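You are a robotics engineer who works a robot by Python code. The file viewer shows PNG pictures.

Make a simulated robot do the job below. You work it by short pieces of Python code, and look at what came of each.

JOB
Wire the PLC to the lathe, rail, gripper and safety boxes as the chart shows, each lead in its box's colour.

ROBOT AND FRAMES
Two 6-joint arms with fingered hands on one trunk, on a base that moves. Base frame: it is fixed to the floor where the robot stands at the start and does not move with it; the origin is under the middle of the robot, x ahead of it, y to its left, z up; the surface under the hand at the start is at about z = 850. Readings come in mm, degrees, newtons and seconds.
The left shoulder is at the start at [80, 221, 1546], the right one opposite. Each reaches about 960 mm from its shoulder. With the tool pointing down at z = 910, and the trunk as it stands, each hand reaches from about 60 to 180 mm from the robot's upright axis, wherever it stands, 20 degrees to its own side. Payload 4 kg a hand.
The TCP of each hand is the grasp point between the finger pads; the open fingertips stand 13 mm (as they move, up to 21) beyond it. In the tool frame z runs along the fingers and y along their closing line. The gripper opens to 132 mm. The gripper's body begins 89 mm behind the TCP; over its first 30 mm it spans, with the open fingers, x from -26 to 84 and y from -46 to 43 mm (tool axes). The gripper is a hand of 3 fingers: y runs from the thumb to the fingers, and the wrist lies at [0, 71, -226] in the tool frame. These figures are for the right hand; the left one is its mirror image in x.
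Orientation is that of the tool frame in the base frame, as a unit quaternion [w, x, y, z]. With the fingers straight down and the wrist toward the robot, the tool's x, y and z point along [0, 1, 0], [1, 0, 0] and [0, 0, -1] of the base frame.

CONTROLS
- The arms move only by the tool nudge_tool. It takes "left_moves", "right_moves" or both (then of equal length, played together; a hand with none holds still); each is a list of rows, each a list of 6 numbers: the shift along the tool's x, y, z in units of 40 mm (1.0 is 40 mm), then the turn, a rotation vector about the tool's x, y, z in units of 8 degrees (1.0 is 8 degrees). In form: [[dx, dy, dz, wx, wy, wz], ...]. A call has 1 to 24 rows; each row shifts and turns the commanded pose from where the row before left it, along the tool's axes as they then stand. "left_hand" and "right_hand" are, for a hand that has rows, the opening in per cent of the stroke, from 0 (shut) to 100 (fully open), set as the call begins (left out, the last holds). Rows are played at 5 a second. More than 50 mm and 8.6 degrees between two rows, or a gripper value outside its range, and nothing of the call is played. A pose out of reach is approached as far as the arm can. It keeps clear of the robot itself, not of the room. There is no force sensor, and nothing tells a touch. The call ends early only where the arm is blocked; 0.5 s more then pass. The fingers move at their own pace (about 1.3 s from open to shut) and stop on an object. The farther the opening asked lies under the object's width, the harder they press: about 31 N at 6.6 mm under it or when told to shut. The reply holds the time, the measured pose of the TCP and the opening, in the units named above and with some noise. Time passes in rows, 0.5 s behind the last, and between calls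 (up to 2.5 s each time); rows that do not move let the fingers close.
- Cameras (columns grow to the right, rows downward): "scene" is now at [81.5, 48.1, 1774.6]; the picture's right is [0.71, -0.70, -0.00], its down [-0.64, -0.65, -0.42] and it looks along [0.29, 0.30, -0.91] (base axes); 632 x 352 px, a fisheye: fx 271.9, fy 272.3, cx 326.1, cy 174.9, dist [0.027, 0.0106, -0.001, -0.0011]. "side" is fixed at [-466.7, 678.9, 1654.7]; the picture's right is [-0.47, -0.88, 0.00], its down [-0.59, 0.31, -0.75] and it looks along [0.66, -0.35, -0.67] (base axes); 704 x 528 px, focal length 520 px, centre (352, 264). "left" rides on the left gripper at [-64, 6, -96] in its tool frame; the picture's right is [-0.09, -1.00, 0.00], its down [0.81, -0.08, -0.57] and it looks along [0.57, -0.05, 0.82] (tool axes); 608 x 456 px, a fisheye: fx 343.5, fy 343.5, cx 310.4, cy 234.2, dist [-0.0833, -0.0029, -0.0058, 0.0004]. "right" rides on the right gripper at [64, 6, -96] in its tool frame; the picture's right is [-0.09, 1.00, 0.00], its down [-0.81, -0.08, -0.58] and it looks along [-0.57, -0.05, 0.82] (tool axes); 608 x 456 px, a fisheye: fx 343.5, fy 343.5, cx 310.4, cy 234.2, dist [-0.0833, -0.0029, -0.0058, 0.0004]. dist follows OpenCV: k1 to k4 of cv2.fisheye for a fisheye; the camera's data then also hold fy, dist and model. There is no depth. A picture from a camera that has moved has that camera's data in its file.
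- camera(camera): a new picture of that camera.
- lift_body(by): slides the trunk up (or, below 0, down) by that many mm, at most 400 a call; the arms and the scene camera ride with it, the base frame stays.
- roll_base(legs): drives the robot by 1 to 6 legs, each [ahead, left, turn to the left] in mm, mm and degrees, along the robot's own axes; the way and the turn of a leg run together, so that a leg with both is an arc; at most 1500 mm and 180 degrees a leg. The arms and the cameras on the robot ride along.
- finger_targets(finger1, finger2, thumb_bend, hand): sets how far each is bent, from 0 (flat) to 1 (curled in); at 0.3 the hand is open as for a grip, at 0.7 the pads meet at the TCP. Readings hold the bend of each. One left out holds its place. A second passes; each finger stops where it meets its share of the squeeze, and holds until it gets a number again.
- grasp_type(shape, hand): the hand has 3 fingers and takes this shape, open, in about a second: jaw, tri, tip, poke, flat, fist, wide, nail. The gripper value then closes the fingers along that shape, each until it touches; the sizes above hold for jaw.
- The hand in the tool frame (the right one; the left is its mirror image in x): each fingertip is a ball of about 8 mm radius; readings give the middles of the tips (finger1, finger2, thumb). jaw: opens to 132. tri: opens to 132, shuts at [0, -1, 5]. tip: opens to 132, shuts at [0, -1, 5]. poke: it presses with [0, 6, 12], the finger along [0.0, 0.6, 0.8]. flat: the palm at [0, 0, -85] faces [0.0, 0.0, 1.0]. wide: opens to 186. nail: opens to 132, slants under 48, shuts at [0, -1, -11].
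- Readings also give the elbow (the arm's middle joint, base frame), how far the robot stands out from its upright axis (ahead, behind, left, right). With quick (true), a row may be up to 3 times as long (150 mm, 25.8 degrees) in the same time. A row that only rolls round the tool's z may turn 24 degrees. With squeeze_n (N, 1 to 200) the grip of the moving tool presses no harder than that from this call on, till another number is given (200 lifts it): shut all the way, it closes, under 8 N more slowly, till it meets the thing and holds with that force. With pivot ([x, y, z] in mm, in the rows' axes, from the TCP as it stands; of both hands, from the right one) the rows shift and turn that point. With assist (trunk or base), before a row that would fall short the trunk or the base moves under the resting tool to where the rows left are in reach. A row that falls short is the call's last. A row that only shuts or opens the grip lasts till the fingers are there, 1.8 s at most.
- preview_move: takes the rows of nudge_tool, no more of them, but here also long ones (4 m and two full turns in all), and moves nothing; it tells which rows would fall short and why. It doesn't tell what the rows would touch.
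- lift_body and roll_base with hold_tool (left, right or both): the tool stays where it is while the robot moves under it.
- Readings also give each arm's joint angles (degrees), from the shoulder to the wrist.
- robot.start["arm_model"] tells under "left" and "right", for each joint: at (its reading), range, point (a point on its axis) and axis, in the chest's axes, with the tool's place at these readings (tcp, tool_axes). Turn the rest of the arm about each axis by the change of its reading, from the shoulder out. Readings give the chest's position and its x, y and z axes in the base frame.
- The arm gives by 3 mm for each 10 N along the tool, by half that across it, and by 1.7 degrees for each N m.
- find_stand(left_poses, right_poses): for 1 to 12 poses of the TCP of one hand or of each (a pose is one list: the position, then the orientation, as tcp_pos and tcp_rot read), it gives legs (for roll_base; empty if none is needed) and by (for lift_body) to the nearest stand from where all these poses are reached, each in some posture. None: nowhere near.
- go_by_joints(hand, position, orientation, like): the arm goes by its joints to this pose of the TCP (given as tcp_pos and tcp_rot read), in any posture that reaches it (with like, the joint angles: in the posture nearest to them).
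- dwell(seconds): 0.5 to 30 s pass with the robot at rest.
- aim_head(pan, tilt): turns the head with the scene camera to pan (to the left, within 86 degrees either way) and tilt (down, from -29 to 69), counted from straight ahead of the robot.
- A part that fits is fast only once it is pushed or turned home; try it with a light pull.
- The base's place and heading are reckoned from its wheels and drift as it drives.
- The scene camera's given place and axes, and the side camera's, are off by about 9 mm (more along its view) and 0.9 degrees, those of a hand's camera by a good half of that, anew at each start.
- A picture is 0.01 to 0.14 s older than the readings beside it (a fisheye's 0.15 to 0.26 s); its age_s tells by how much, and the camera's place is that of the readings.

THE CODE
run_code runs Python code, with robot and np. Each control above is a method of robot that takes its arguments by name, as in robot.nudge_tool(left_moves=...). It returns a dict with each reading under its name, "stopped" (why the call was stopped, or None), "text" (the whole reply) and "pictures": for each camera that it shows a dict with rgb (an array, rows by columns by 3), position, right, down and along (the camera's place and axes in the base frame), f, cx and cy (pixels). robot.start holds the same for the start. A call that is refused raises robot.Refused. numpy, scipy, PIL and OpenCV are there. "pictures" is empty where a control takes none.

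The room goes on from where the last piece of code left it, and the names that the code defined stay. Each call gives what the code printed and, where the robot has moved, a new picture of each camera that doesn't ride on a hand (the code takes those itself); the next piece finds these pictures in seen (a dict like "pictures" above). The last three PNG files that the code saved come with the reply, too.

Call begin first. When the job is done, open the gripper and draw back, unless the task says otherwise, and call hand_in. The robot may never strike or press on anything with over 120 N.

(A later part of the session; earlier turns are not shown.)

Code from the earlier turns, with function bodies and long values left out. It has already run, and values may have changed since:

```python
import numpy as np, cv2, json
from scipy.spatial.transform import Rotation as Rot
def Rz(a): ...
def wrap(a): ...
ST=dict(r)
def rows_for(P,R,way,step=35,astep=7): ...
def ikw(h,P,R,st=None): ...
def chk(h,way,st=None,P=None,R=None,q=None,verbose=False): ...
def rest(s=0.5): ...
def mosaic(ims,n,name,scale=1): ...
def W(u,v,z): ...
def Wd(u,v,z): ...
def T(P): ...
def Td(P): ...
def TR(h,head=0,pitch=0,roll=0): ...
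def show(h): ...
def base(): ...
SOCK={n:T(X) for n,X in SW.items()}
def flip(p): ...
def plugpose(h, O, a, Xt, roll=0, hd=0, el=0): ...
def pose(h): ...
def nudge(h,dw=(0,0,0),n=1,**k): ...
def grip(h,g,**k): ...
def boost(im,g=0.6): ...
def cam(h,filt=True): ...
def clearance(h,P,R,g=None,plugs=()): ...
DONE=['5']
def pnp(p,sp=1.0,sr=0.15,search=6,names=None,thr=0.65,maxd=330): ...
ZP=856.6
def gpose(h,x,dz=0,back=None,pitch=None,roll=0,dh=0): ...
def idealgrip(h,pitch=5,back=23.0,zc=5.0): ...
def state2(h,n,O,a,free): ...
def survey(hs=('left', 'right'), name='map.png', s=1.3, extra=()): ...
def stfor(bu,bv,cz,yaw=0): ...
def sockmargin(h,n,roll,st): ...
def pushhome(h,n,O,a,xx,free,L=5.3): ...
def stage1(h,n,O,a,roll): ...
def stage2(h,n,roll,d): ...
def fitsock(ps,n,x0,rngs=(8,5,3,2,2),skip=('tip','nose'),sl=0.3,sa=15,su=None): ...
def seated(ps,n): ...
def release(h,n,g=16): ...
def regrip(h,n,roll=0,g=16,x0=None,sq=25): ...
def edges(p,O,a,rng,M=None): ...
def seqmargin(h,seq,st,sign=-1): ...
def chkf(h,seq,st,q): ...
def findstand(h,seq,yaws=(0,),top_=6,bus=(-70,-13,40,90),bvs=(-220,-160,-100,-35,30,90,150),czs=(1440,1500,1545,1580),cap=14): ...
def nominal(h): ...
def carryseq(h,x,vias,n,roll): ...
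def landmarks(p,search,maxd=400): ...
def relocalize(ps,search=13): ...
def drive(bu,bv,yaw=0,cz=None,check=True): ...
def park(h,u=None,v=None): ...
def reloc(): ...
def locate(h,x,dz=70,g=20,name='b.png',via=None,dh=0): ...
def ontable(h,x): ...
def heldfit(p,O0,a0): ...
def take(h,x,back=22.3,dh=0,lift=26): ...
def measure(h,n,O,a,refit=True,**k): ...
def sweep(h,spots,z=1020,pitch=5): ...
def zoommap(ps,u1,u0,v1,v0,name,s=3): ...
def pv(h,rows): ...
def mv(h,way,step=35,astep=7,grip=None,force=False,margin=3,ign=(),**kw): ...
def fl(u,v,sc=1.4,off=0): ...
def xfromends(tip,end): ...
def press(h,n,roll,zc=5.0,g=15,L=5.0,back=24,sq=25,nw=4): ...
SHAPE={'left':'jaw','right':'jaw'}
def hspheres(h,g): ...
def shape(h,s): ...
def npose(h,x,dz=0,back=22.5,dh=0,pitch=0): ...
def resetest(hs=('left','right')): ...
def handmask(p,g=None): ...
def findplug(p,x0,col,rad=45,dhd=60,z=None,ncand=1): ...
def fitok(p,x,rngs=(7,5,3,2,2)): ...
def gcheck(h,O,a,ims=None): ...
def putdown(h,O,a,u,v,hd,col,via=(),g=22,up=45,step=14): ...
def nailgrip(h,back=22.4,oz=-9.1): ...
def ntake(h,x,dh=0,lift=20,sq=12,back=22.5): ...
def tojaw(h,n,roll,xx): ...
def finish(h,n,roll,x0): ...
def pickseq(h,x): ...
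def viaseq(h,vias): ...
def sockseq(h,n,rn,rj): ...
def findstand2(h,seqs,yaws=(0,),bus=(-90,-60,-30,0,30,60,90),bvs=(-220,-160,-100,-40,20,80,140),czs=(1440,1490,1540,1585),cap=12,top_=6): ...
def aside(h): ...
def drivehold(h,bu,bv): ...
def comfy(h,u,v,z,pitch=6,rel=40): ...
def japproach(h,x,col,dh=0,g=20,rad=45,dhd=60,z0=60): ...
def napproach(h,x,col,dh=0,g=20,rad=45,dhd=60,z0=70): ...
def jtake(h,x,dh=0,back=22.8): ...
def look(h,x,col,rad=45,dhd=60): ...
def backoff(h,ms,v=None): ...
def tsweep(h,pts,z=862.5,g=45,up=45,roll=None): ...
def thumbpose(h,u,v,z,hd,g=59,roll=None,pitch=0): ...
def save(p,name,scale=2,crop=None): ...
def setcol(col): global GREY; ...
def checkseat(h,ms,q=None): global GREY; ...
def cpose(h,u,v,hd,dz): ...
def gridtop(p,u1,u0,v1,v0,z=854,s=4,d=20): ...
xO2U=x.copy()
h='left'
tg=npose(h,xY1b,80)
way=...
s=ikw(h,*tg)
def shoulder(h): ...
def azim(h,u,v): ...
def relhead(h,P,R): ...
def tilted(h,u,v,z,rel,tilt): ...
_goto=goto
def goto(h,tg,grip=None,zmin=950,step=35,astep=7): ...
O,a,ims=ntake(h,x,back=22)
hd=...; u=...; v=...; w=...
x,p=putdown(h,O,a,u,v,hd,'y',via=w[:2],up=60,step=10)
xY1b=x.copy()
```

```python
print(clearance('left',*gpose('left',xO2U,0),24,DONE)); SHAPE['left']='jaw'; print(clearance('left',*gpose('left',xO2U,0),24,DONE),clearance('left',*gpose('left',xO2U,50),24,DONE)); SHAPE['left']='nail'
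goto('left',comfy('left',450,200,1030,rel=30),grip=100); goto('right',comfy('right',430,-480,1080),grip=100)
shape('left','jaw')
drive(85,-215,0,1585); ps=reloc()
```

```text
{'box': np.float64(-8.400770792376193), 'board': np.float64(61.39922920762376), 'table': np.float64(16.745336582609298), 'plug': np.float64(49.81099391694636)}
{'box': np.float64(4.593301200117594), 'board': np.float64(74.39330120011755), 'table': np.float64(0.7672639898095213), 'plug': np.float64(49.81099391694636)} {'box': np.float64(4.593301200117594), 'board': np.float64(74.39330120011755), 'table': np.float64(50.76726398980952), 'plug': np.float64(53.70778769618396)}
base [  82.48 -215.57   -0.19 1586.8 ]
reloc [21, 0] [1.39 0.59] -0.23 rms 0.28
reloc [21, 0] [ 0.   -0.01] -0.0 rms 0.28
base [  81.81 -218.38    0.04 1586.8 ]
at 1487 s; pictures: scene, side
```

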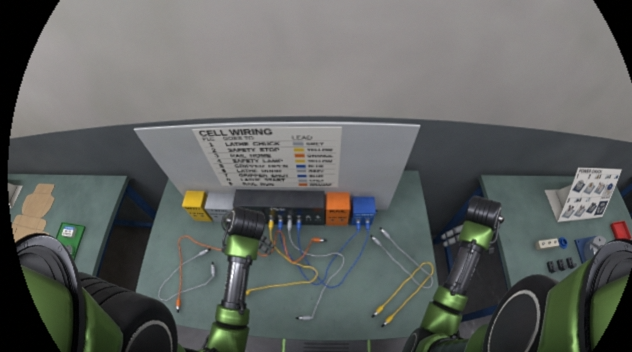

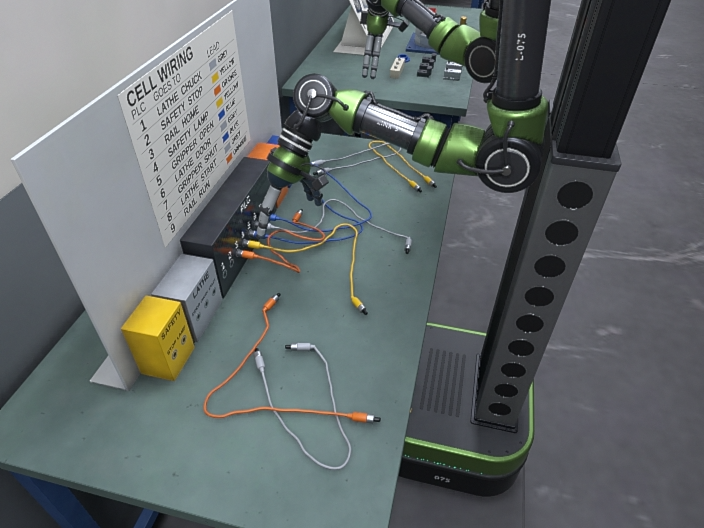

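```python
h='left'; grip(h,18)
x,p=japproach(h,xO2U+[-14,0,0,0,0],'o',g=18,rad=35,dhd=25,z0=55)
q,o,inf=pnp(p,sp=2); print(inf,list(o)); print(clearance(h,*gpose(h,x,0),24,DONE))
print(seqmargin(h,[gpose(h,x,0),gpose(h,x,30)]+sockseq(h,'HOME',0,0),ST))
```

```text
look [ 569.81 -202.58  856.6   -92.8     0.  ] score 1.55 e 0.34
{'d': array([-0.68,  1.11, -1.41]), 'r': array([-0.23, -0.14,  0.09]), 'rms': 0.13, 'sd': array([0.18, 0.17, 0.38])} ['8', '9', 'RUN', 't7', 't8', 't9']
{'box': np.float64(2.6305437639819047), 'board': np.float64(72.43054376398186), 'table': np.float64(0.7671664054845451), 'plug': np.float64(48.97218937320969)}
(np.float64(10.155355847418859), array([ -26.05,    2.12,    0.  ,   73.07,  -20.6 ,  -38.36, -143.67]))
at 1494 s; pictures: scene, side, b.png
```

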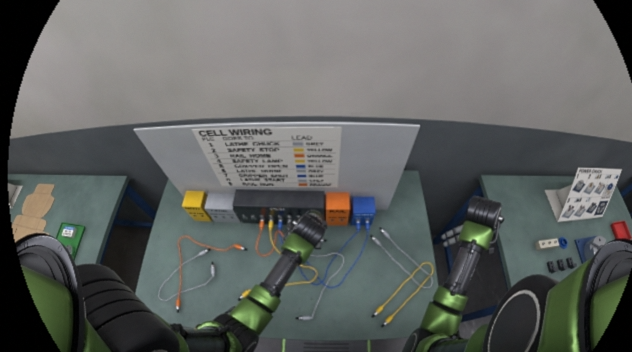

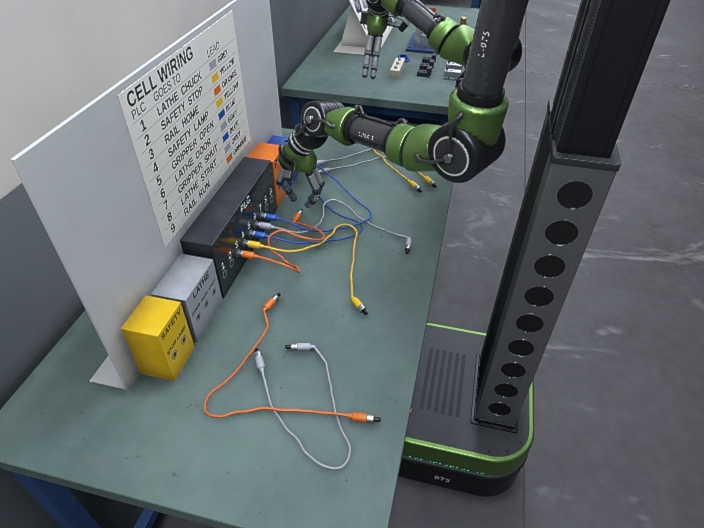

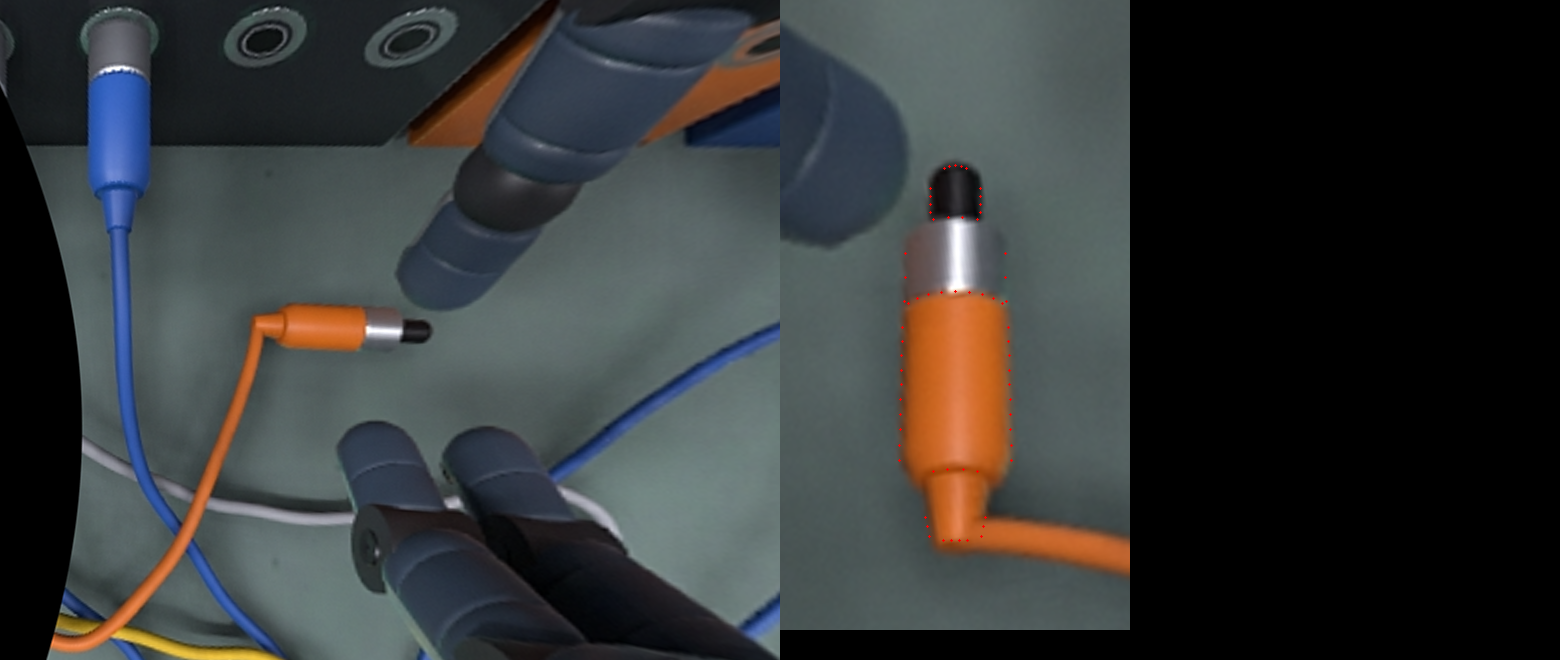

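```python
grip(h,16)
O,a,ims=jtake(h,x,back=21.6)
n='HOME'; roll=0
mv(h,[plugpose(h,O,a,[548,-215,900],0,hd=-88),plugpose(h,O,a,[555,-240,908],0,hd=-45),plugpose(h,O,a,SOCK[n]+[-60,0,6],roll)],step=12,astep=4)
O,a,ok=gcheck(h,O,a,ims)
if ok:
    q,x,err,O,a,d,im2=stage1(h,n,O,a,roll)
    mosaic(ims[-2:]+im2,5,'a.png',1)
else: mosaic(ims+[boost(flip(cam(h)))],6,'a.png',1)
```

```text
O [20.99  0.07  8.87] a [ 1.   -0.01  0.06] e 0.37 cmd [ 570.04 -179.9   863.1 ] read [ 570.53 -181.59  864.9 ]
{'body': -0.27, 'end': -0.09, 'front': -0.14, 'joint': -0.05, 'neck': -0.09, 'nose': -0.13, 'relief': -0.26, 'ring': 0.28, 'tip': 1.06}
held [21.64 -1.27  8.91] [ 1.   -0.03  0.05] 0.43 12.6
lifted [21.49 -0.92  8.9 ] [ 1.   -0.03  0.05] 0.68 12.5
  grip [21.33 -0.73  8.89] [ 1.   -0.01  0.05] e 0.50 w 12.0 at [ 574.42 -235.61  905.89   -0.9     0.02]
HOME err [-42.61  -0.54  -0.11  -0.33   0.04] O [21.39 -0.75  8.89] a [-0.    0.05] e 0.52 ['9', 'HOME', 'RUN', 't5', 't6', 't7', 't9', 'tHOME', 'tRUN', 'tSHUT', 'tGRIPPERb'] (array([-0.42, -0.32, -0.18]), 0.1, array([0.11, 0.1 , 0.22])) w 12.0
HOME err [-26.47   1.4    0.04  -0.52  -0.06] O [21.04 -1.23  8.87] a [-0.    0.05] e 0.62 ['HOME', 't6', 't7', 't9', 'tHOME', 'tSHUT', 'tGRIPPERa', 'tGRIPPERb'] (array([-0.83, -0.09, -0.43]), 0.15, array([0.12, 0.12, 0.18])) w 10.9
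HOME err [-17.47  -0.5    0.35  -0.52  -0.11] O [20.86 -1.26  8.86] a [0.   0.05] e 0.65 ['t6', 't7', 'tHOME', 'tSHUT', 'tGRIPPERa', 'tGRIPPERb'] (array([-1.06, -0.69, -0.5 ]), 0.07, array([0.14, 0.13, 0.18])) w 10.9
HOME err [-14.16  -0.59   0.46  -0.56  -0.09] O [20.97 -1.16  8.87] a [0.   0.05] e 0.60 ['t6', 't7', 'tHOME', 'tSHUT', 'tGRIPPERa', 'tGRIPPERb'] (array([-1.06, -0.9 , -0.67]), 0.07, array([0.14, 0.13, 0.18])) w 10.8
HOME err [-11.99  -0.55   0.56  -0.46  -0.13] O [20.85 -1.22  8.86] a [-0.    0.05] e 0.77 ['t6', 't7', 'tHOME', 'tSHUT', 'tGRIPPERa', 'tGRIPPERb', 'tRA'] (array([-0.58, -1.15, -0.9 ]), 0.08, array([0.1 , 0.1 , 0.13])) w 10.8
    lag [ 0.29 -0.02  0.1   0.02 -0.04] progress 2.17
HOME err [-10.53  -0.05   0.01   0.23  -0.09] O [20.7  -1.39  8.85] a [-0.01  0.05] e 0.65 ['HOME', 't6', 't7', 'tHOME', 'tOPEN', 'tSHUT', 'tGRIPPERa', 'tGRIPPERb', 'tRA'] (array([-0.68, -0.39, -0.47]), 0.16, array([0.09, 0.1 , 0.11])) w 10.8
    lag [-0.1   0.3  -0.45  0.03  0.  ] progress 1.46
HOME err [-9.96  0.    0.21  0.25 -0.22] O [20.21 -1.41  8.82] a [-0.01  0.05] e 0.63 ['t6', 't7', 'tHOME', 'tOPEN', 'tSHUT', 'tGRIPPERa', 'tGRIPPERb', 'tRA'] (array([-1.65, -0.56, -0.53]), 0.07, array([0.1 , 0.09, 0.11])) w 10.8
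    lag [-1.04  0.33 -0.25  0.03 -0.12] progress 0.57
HOME err [-9.03 -0.16  0.05  0.66 -0.19] O [20.   -0.94  8.82] a [-0.02  0.05] e 0.82 ['t6', 't7', 'tHOME', 'tOPEN', 'tSHUT', 'tGRIPPERa', 'tGRIPPERb', 'tRA'] (array([-1.77, -0.11, -0.73]), 0.07, array([0.1 , 0.09, 0.11])) w 11.5
    lag [-1.39  0.64 -0.4   0.03 -0.09]
HOME err [-7.51 -0.23 -0.42  0.36 -0.2 ] O [20.   -0.85  8.82] a [-0.02  0.05] e 0.75 ['t6', 't7', 'tHOME', 'tOPEN', 'tSHUT', 'tGRIPPERa', 'tGRIPPERb', 'tRA'] (array([-1.26, -0.65, -0.99]), 0.08, array([0.1 , 0.09, 0.1 ])) w 10.8
    lag [-1.38  0.66 -0.88  0.01 -0.1 ]
at 1520 s; pictures: scene, side, a.png
```

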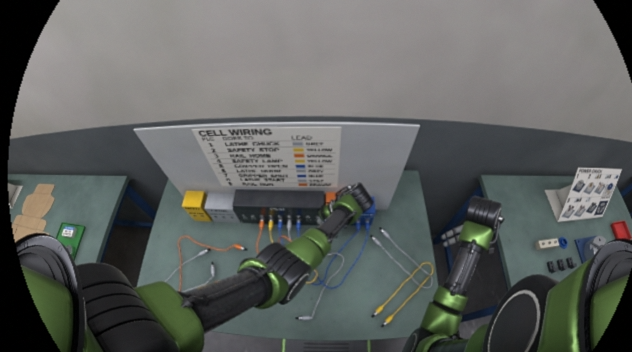

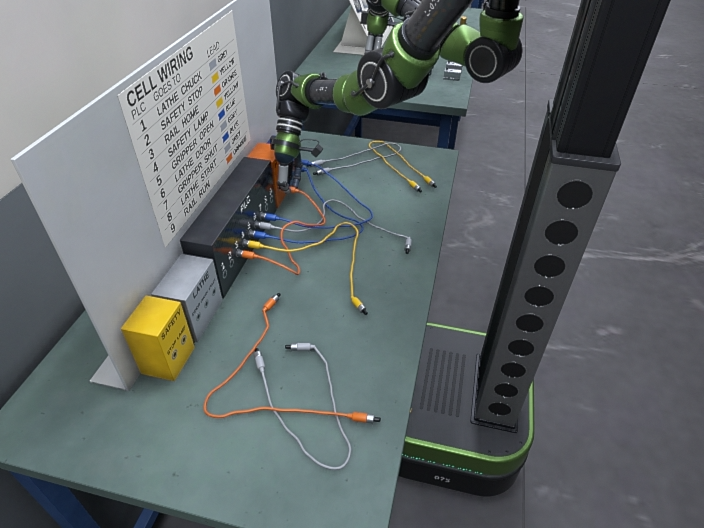

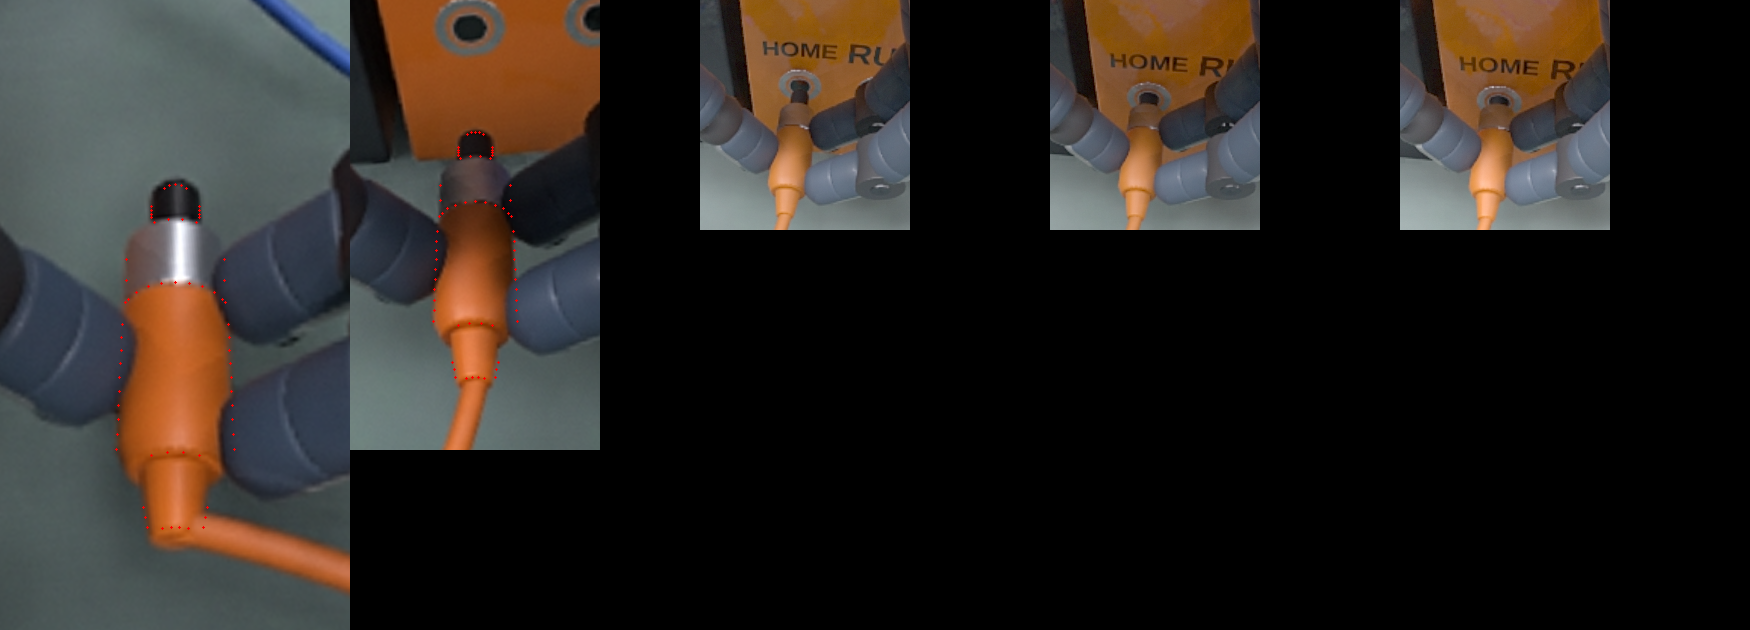

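```python
nudge(h,(min(0,d[0]+0.3),0,0),contact=True)
q,xx,O,a,free,ims=finish(h,n,roll,None)
mosaic(ims,6,'a.png',0.9)
if n in DONE: save(backoff('left',['HOME']),'b.png',1)
```

```text
free plug [-6.69  0.03 -0.45 -0.44  3.45] 0.26
before closing [-6.67  0.01 -0.5  -0.47  3.74] 0.29 (array([23.15, -0.25,  6.47]), array([ 1.  , -0.02,  0.08]))
closed [-6.66  0.27 -0.14 -2.05  1.14] 0.24 [23.32 -0.71  6.34] [0.99 0.01 0.13] 12.7
  plug [-5.67  0.15 -0.19  0.13  0.29] e 0.27 slip -0.38 lag [-2.77 -0.18  0.01] w 12.8 7
  plug [-2.88  0.31 -0.71 -0.29  0.35] e 0.29 slip -0.38 lag [-3.48 -0.06 -0.52] w 13.1 8
  plug [ 0.23  0.02 -0.57 -0.45  0.03] e 0.27 slip -0.22 lag [-3.33 -0.33 -0.26] w 13.2 8
  plug [ 0.17  0.18 -0.63 -0.38  0.09] e 0.31 slip -0.75 lag [-4.83 -0.76 -0.34] w 13.0 8
  plug [-0.    0.39 -0.13  0.06  0.37] e 0.29 slip -0.07 lag [ 0.33 -0.62  0.28] w 12.6 8
  plug [ 0.2   0.16 -0.67 -0.61  0.11] e 0.26 slip -0.58 lag [-4.08 -0.37 -0.16] w 12.5 7
SEATED HOME [-0.52  0.06 -0.   -0.1  -0.03] 0.32
seat {'HOME': (-0.29, 0.25)}
at 1551 s; pictures: scene, side, a.png, b.png
```

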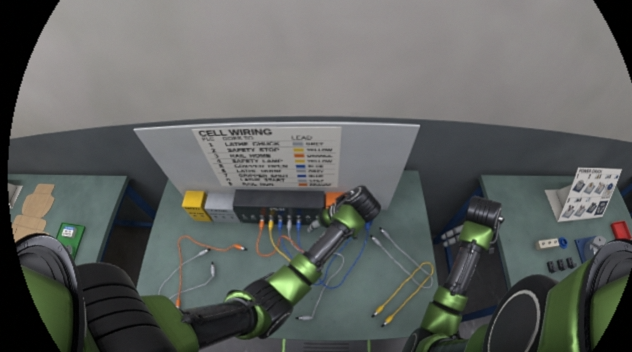

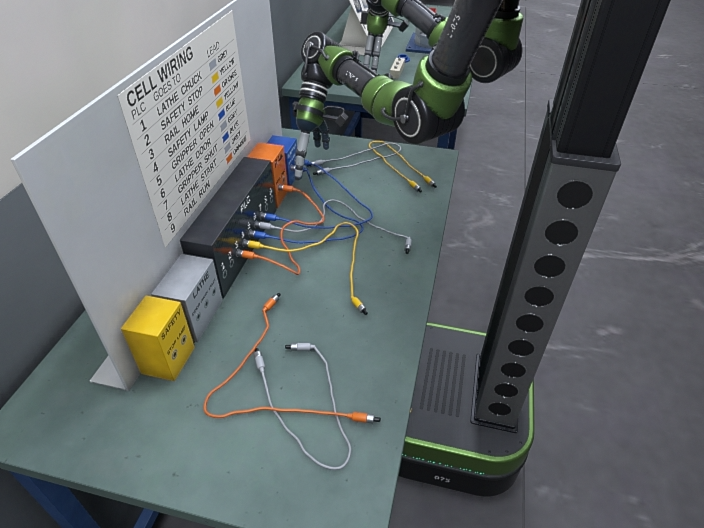

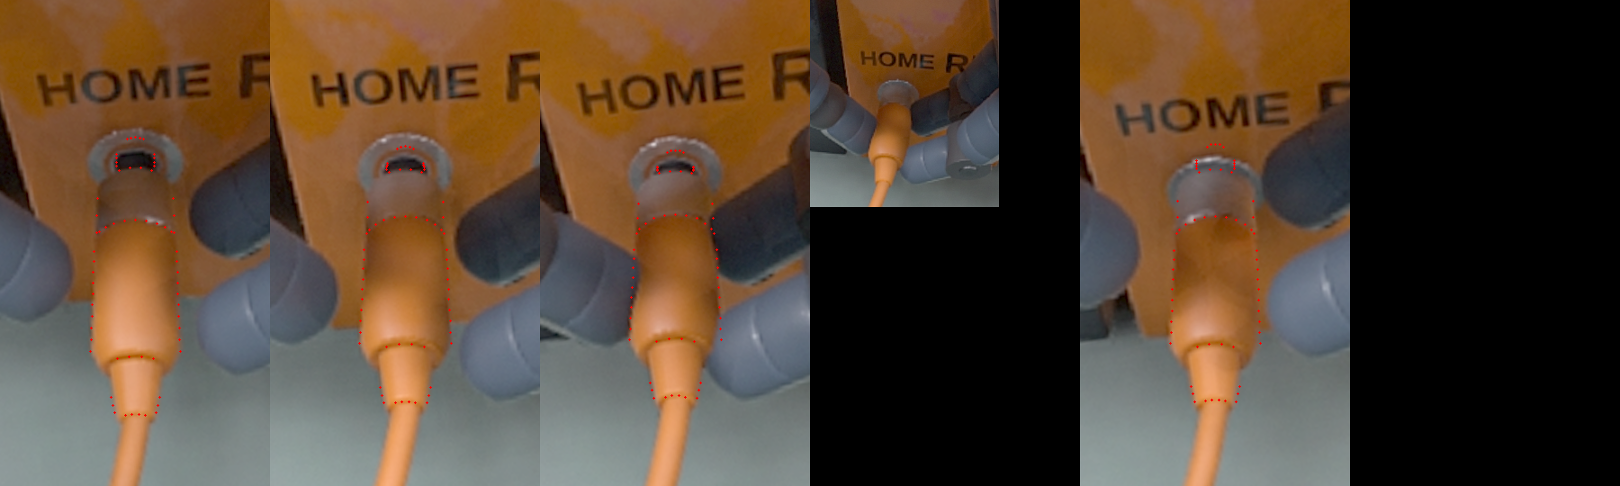

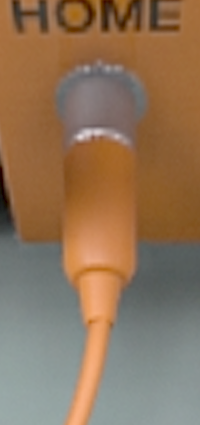

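```python
goto('left',comfy('left',450,50,1040))
shape('right','jaw'); goto('right',comfy('right',470,-560,1030),grip=100)
ps=sweep('right',[(470,-560),(540,-440),(430,-430),(450,-300)])
goto('right',comfy('right',430,-640,1080)); aside('right')
goto('left',(W(330,-330,990),TR('left',-100,5))); rest(); p=cam('left'); p['g']=132; ps.append(p)
zoommap(ps,650,200,-100,-650,'a.png',s=2.6)
```

```text
at 1576 s; pictures: scene, side, a.png
```

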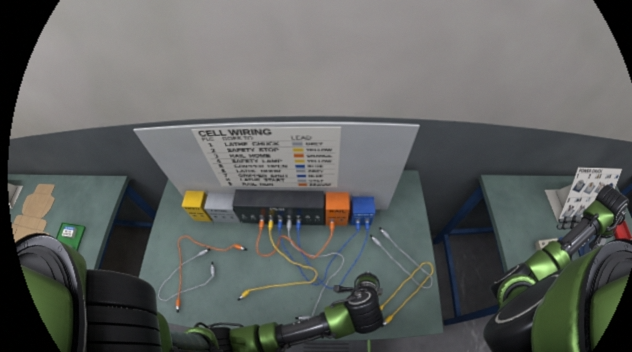

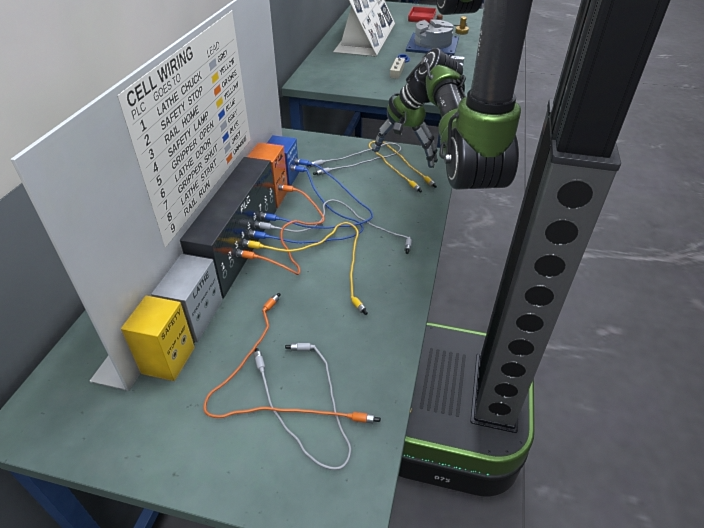

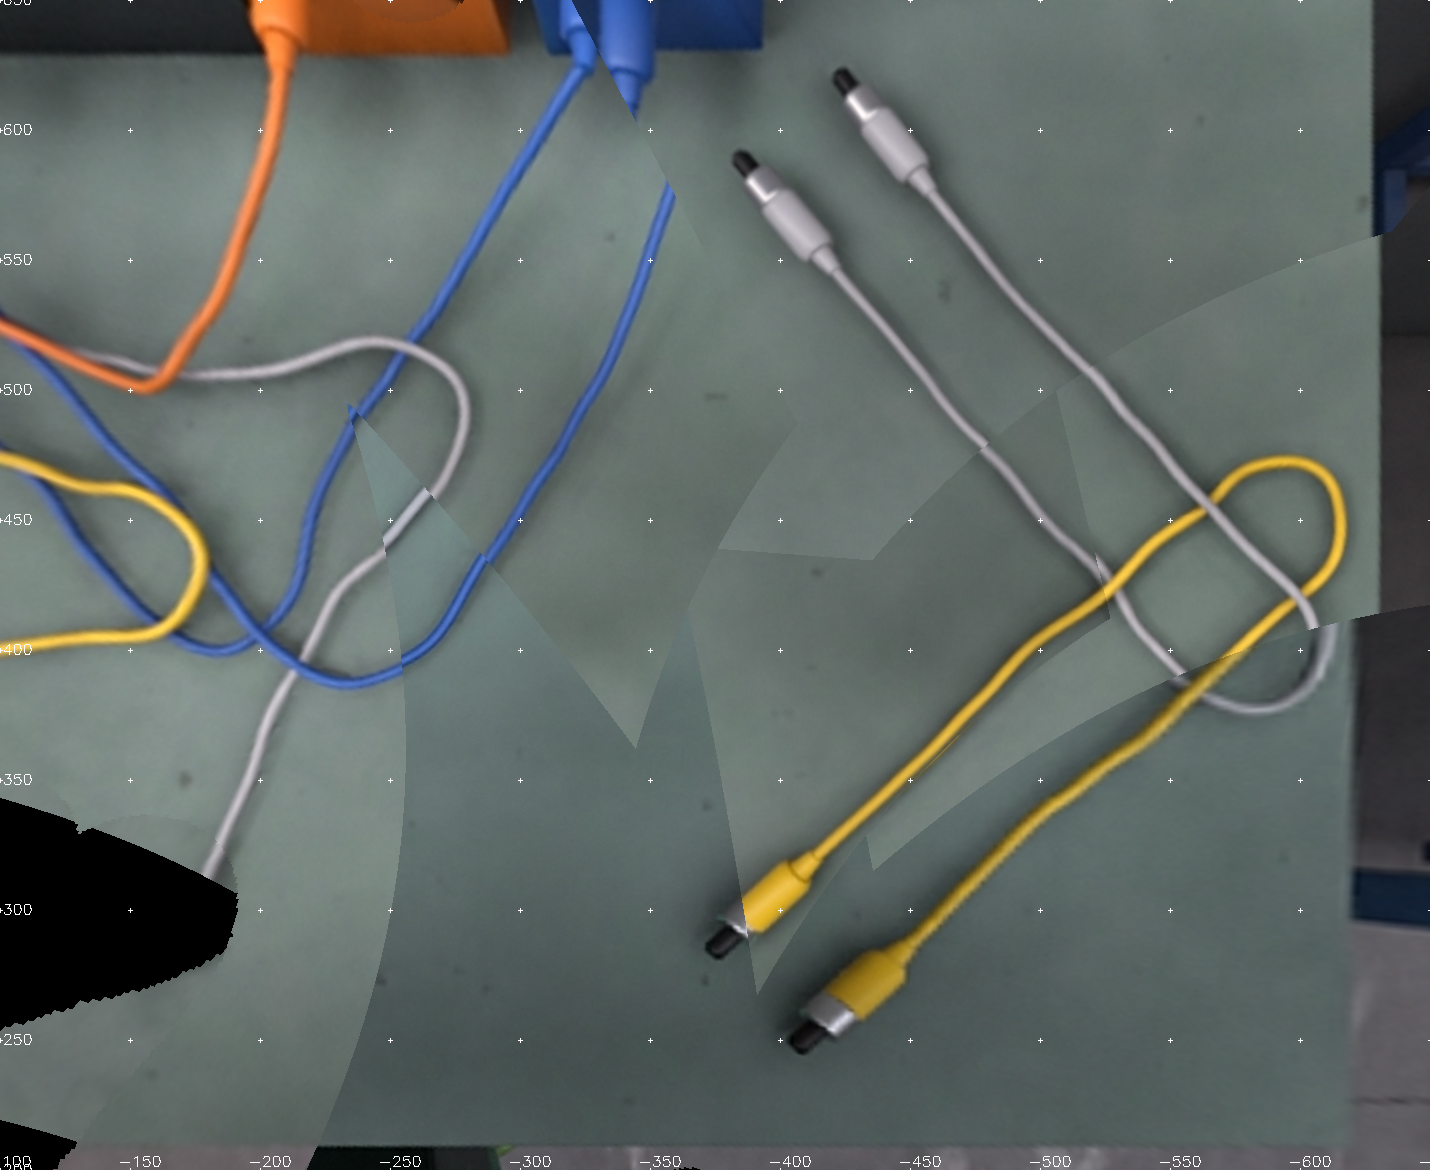

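```python
h='left'
x,p=napproach(h,[291,-380,ZP,132,0],'y',rad=25,dhd=25,z0=70); show(h)
O,a,ims=ntake(h,x,back=22)
w=[plugpose(h,O,a,[275,-320,885],0,hd=128),plugpose(h,O,a,[262,-230,890],0,hd=122),plugpose(h,O,a,[262,-185,890],0,hd=122)]
for ww in w:
    try: mv(h,ww,step=9,astep=4)
    except RuntimeError as e: print(e); break
O,a,ok=gcheck(h,O,a,ims); show(h)
sd=cam('side'); sc=cam('scene')
mosaic([cv2.resize(sd['rgb'][120:280,290:480].astype(np.uint8),None,fx=4,fy=4,interpolation=cv2.INTER_CUBIC),cv2.resize(sc['rgb'][200:345,300:460].astype(np.uint8),None,fx=4.4,fy=4.4,interpolation=cv2.INTER_CUBIC)],2,'a.png',1)
```

```text
look [ 289.56 -382.59  856.6   132.66    0.  ] score 1.48 e 0.30
left UVZ [ 304.79 -396.01  917.1 ] head 131.9 z [-0.  0. -1.] grip 25.6 q [-61.4, 3.4, 0.0, 81.1, 39.9, -77.4, 96.7]
 O [22.61 -0.23 -9.07] a [1. 0. 0.] e 0.35 z 848.6
held [23.86 -2.34 -9.07] [ 1.    0.02 -0.  ] 0.38 12.5
lifted [24.06 -2.19 -9.07] [ 1.  0. -0.] 0.45 10.8
  grip [24.06 -2.25 -9.07] [ 1.  0. -0.] e 0.49 w 10.8 at [ 262.12 -185.15  889.71  121.85    0.12]
left UVZ [ 276.64 -204.22  881.04] head 122.0 z [ 0.  0. -1.] grip 10.8 q [-44.8, -19.2, 0.0, 96.3, 38.6, -88.5, 71.6]
at 1604 s; pictures: scene, side, b.png, a.png
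```

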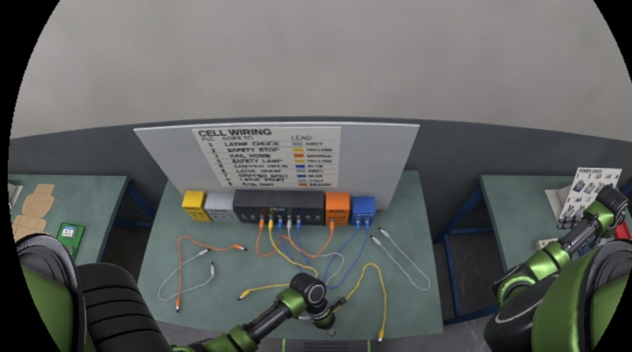

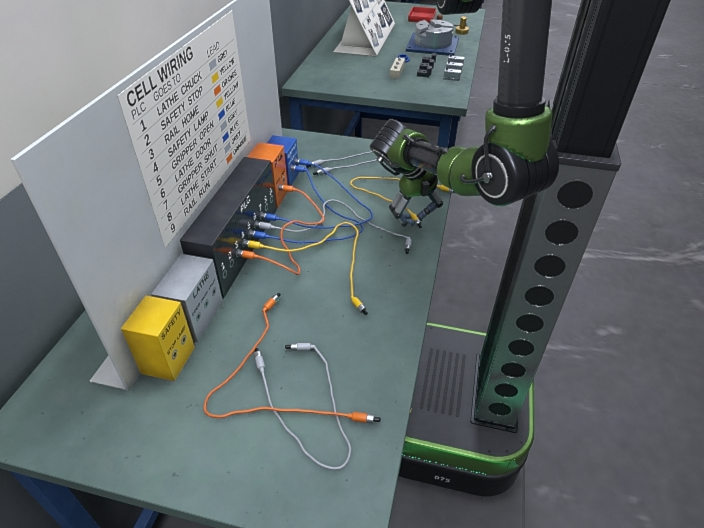

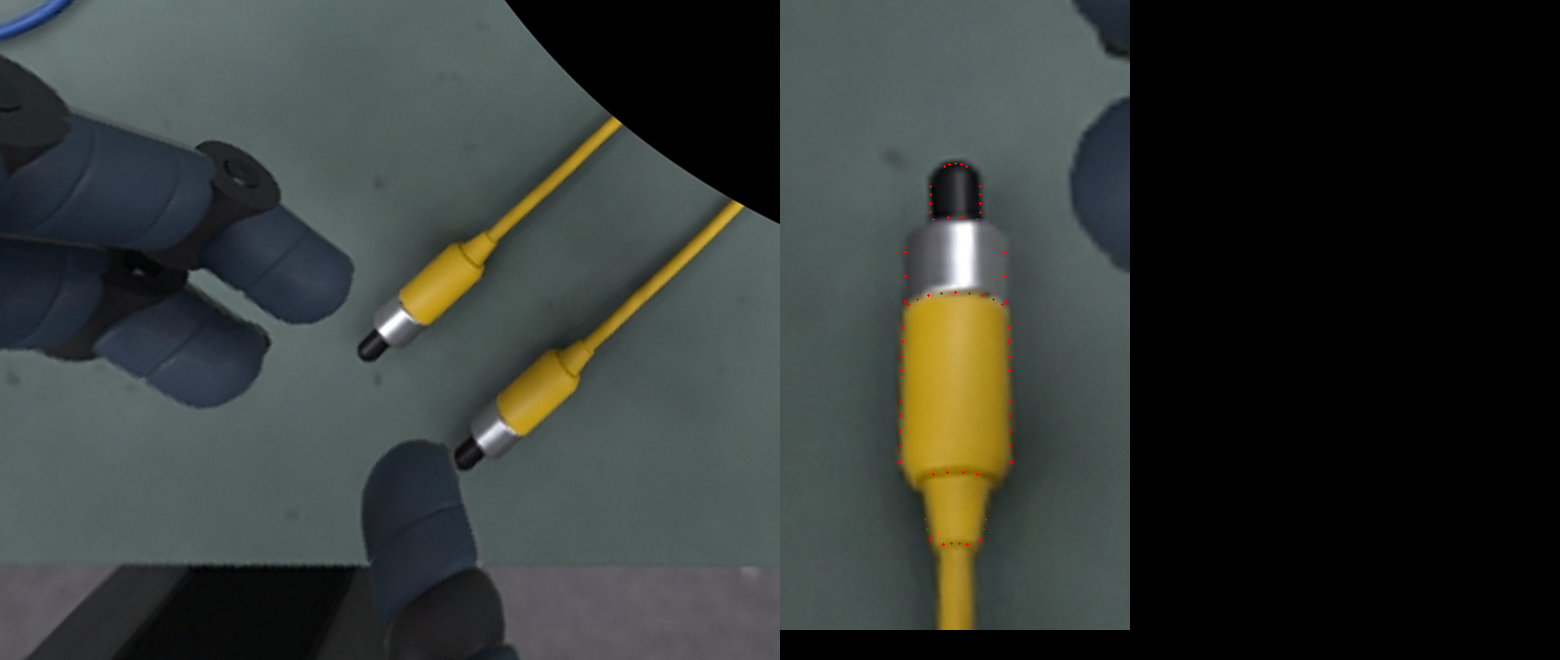

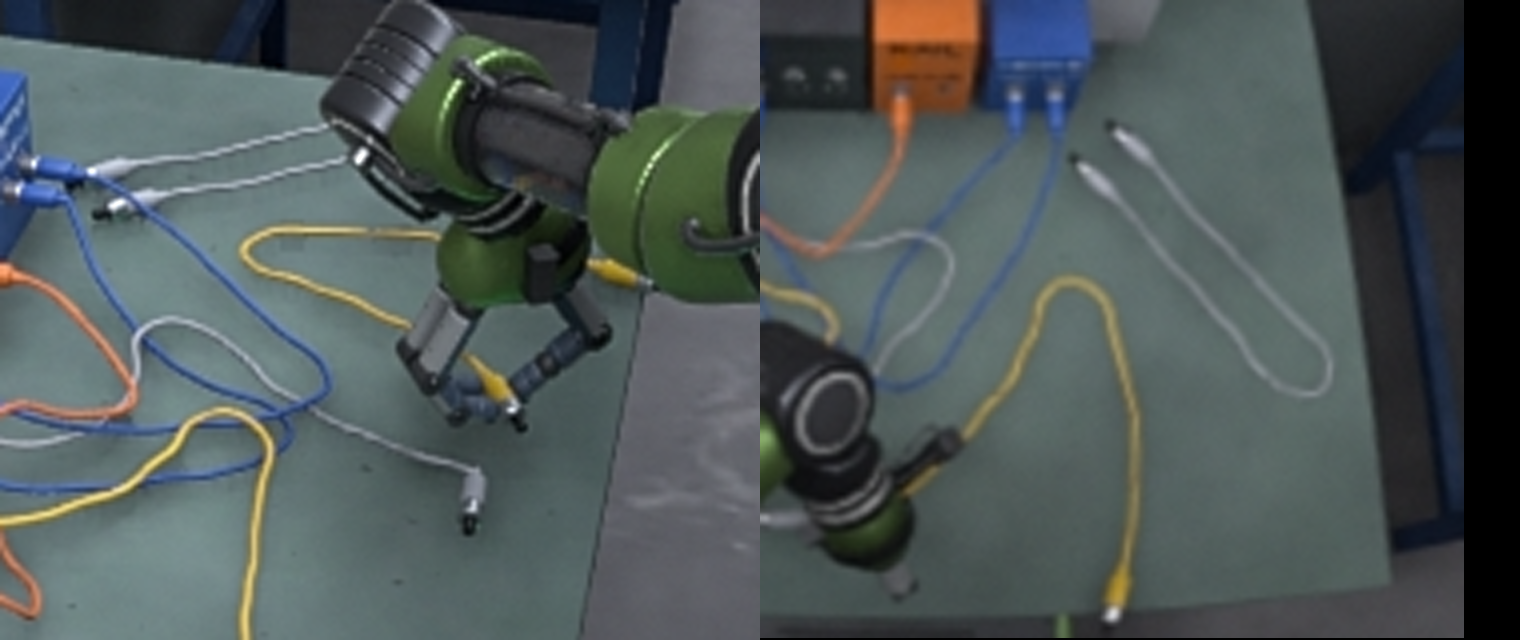

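```python
def scv(): 
    sc=cam('scene'); return gridtop(sc,560,150,-150,-560,z=854,s=1.45,d=50)
ims=[scv()]
for (u,v,z,hd) in ((320,-235,895,122),(385,-265,905,122)):
    mv(h,plugpose(h,O,a,[u,v,z],0,hd=hd),step=7,astep=4); rest(1); ims.append(scv())
O,a,ok=gcheck(h,O,a)
mosaic(ims,3,'a.png',1)
```

```text
grip [24.18 -2.47 -9.07] [ 1.   -0.01 -0.  ] e 0.71 w 10.7 at [ 384.22 -264.44  904.87  122.49   -0.15]
at 1612 s; pictures: scene, side, a.png
```

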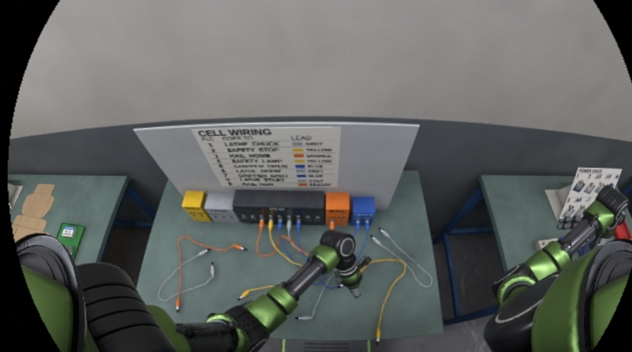

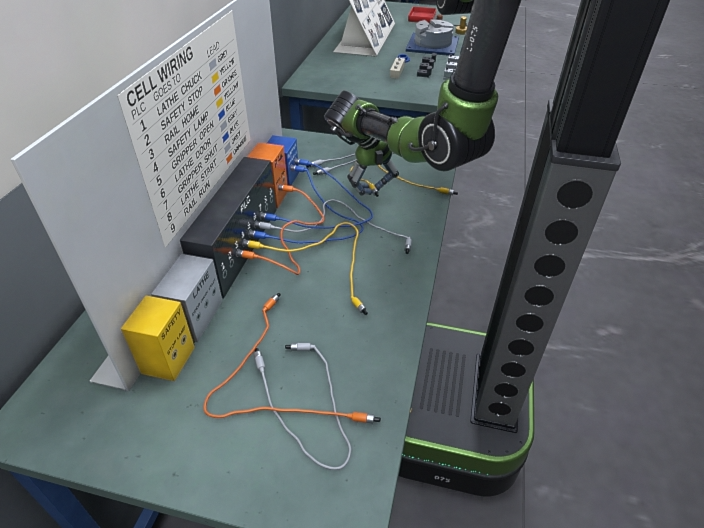

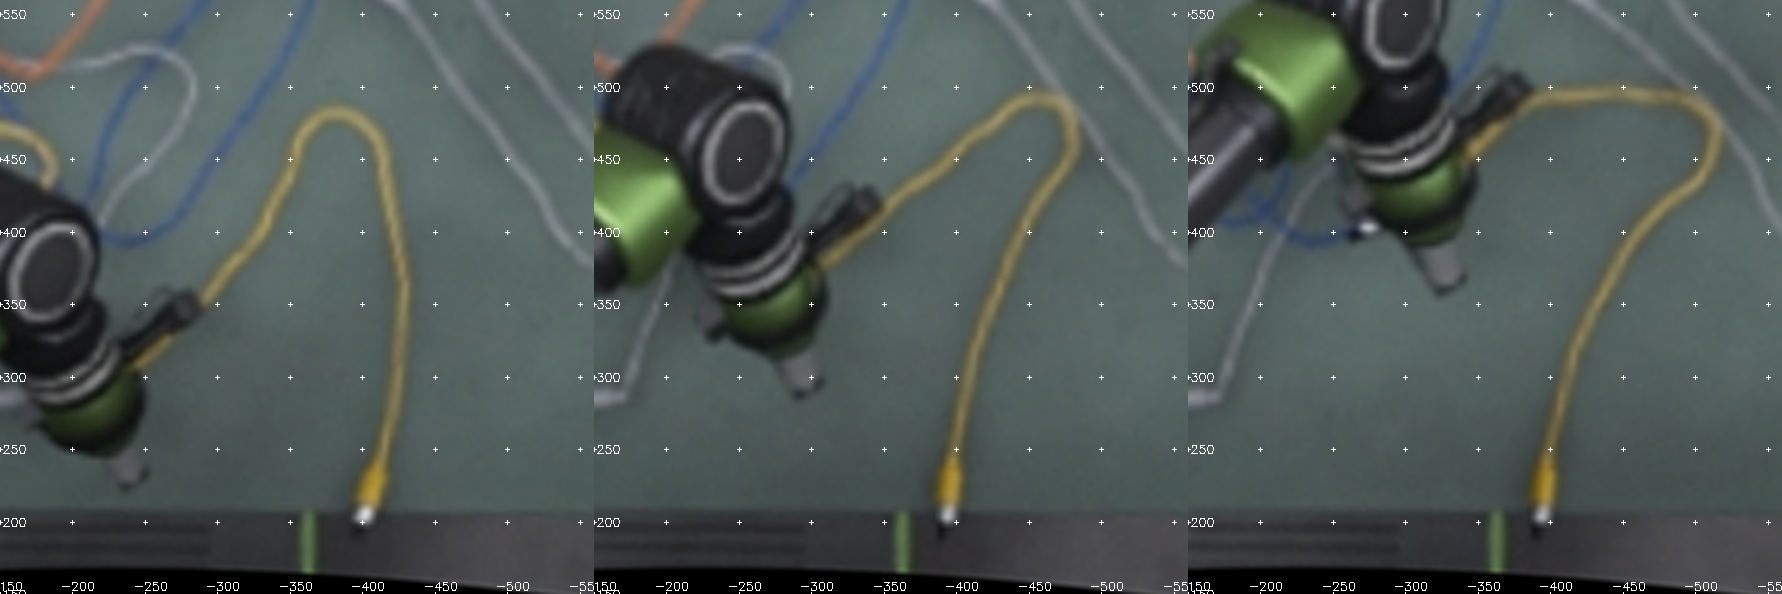

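```python
x,p=putdown(h,O,a,305,-262,118,'y',via=[plugpose(h,O,a,[320,-255,885],0,hd=120)],up=65,step=8); xY2a=x.copy()
save(scv(),'a.png',1)
xY2b=np.array([201,-395,ZP,178,0.]); xG2a=np.array([580,-393,ZP,44,0.]); xG2b=np.array([612,-432,ZP,44,0.])
def jseq(h,x): return [gpose(h,x,55),gpose(h,x,0),gpose(h,x,30)]
def jsock(h,n,r): return [plugpose(h,*nominal(h),SOCK[n]+[-65,0,8],r),plugpose(h,*idealgrip(h,7,23,5),SOCK[n]+[5,0,0],r),plugpose(h,*idealgrip(h,5,23,5),SOCK[n]+[-10,0,35],r)]
sY=('left',pickseq('left',xY2b)+viaseq('left',[(300,-400,880,160)]))
sR=('right',pickseq('right',xG2a)+viaseq('right',[(560,-300,990,50),(540,-150,960,40),(560,-180,856,30)]))
s8=('right',jsock('right','8',20)); s8l=('left',jsock('left','8',10))
print('all right'); findstand2('left',[sY,sR,s8],top_=4); print('8 by left'); findstand2('left',[sY,sR,s8l],top_=4);
```

```text
look [ 294.7  -267.54  856.6   123.78    0.  ] score 1.43 e 0.35
all right
([17.0, 18.7, 24.1], (60, -220, 0, 1585))
([14.4, 19.1, 16.1], (60, -220, 0, 1540))
([14.1, 27.0, 23.7], (60, -160, 0, 1585))
([20.1, 21.8, 18.7], (30, -220, 0, 1540))
8 by left
([17.0, 18.7, 11.9], (60, -220, 0, 1585))
([10.2, 22.4, 9.1], (90, -220, 0, 1585))
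([25.3, 16.4, 10.4], (0, -220, 0, 1540))
([20.1, 21.8, 8.4], (30, -220, 0, 1540))
at 1621 s; pictures: scene, side, a.png
```

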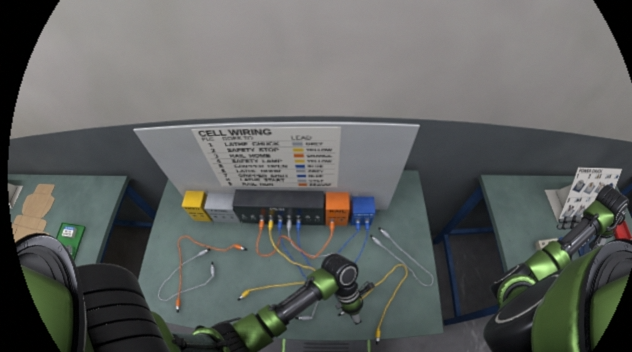

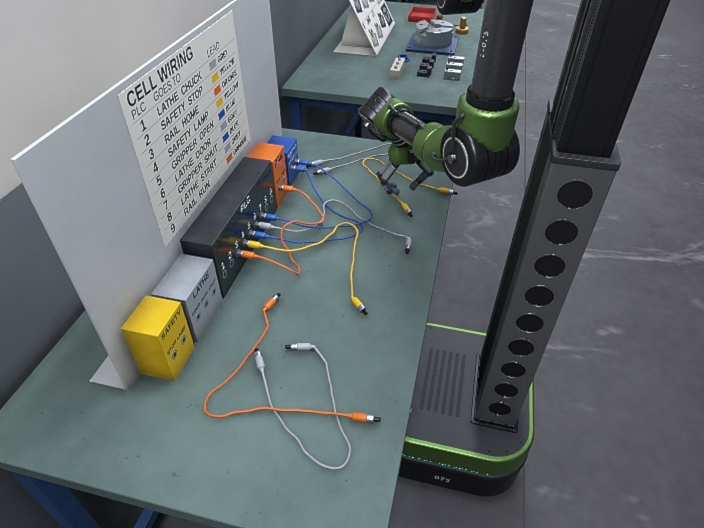

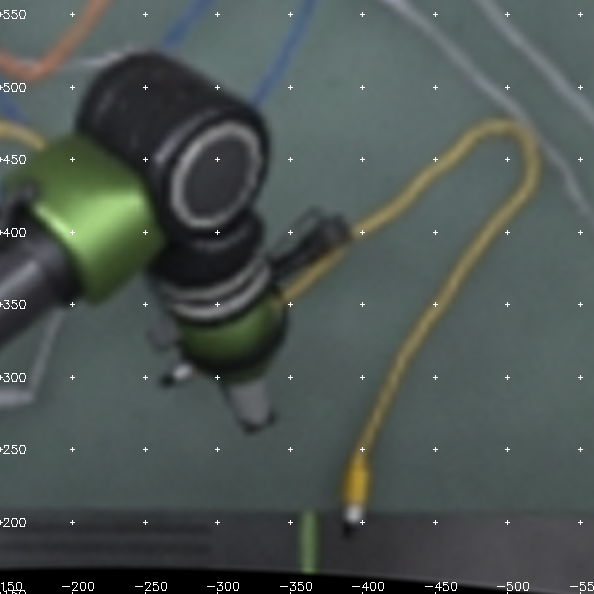

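```python
nudge(h,(0,0,50),n=3); drive(40,-195,0,1585); ps=reloc()
x,p=napproach(h,xY2b,'y',rad=25,dhd=25,z0=70); show(h)
```

```text
base [  41.18 -198.16   -0.26 1585.5 ]
reloc [0, 0] [0. 0.] 0.0 rms 0.0
reloc [0, 0] [0. 0.] 0.0 rms 0.0
base [  41.18 -198.16   -0.26 1585.5 ]
look [ 197.61 -390.93  856.6   173.28    0.  ] score 1.66 e 0.30
left UVZ [ 223.06 -394.74  917.44] head 178.0 z [ 0. -0. -1.] grip 26.9 q [-73.8, -2.5, 0.0, 87.5, 15.6, -47.4, 155.1]
at 1630 s; pictures: scene, side, b.png
```

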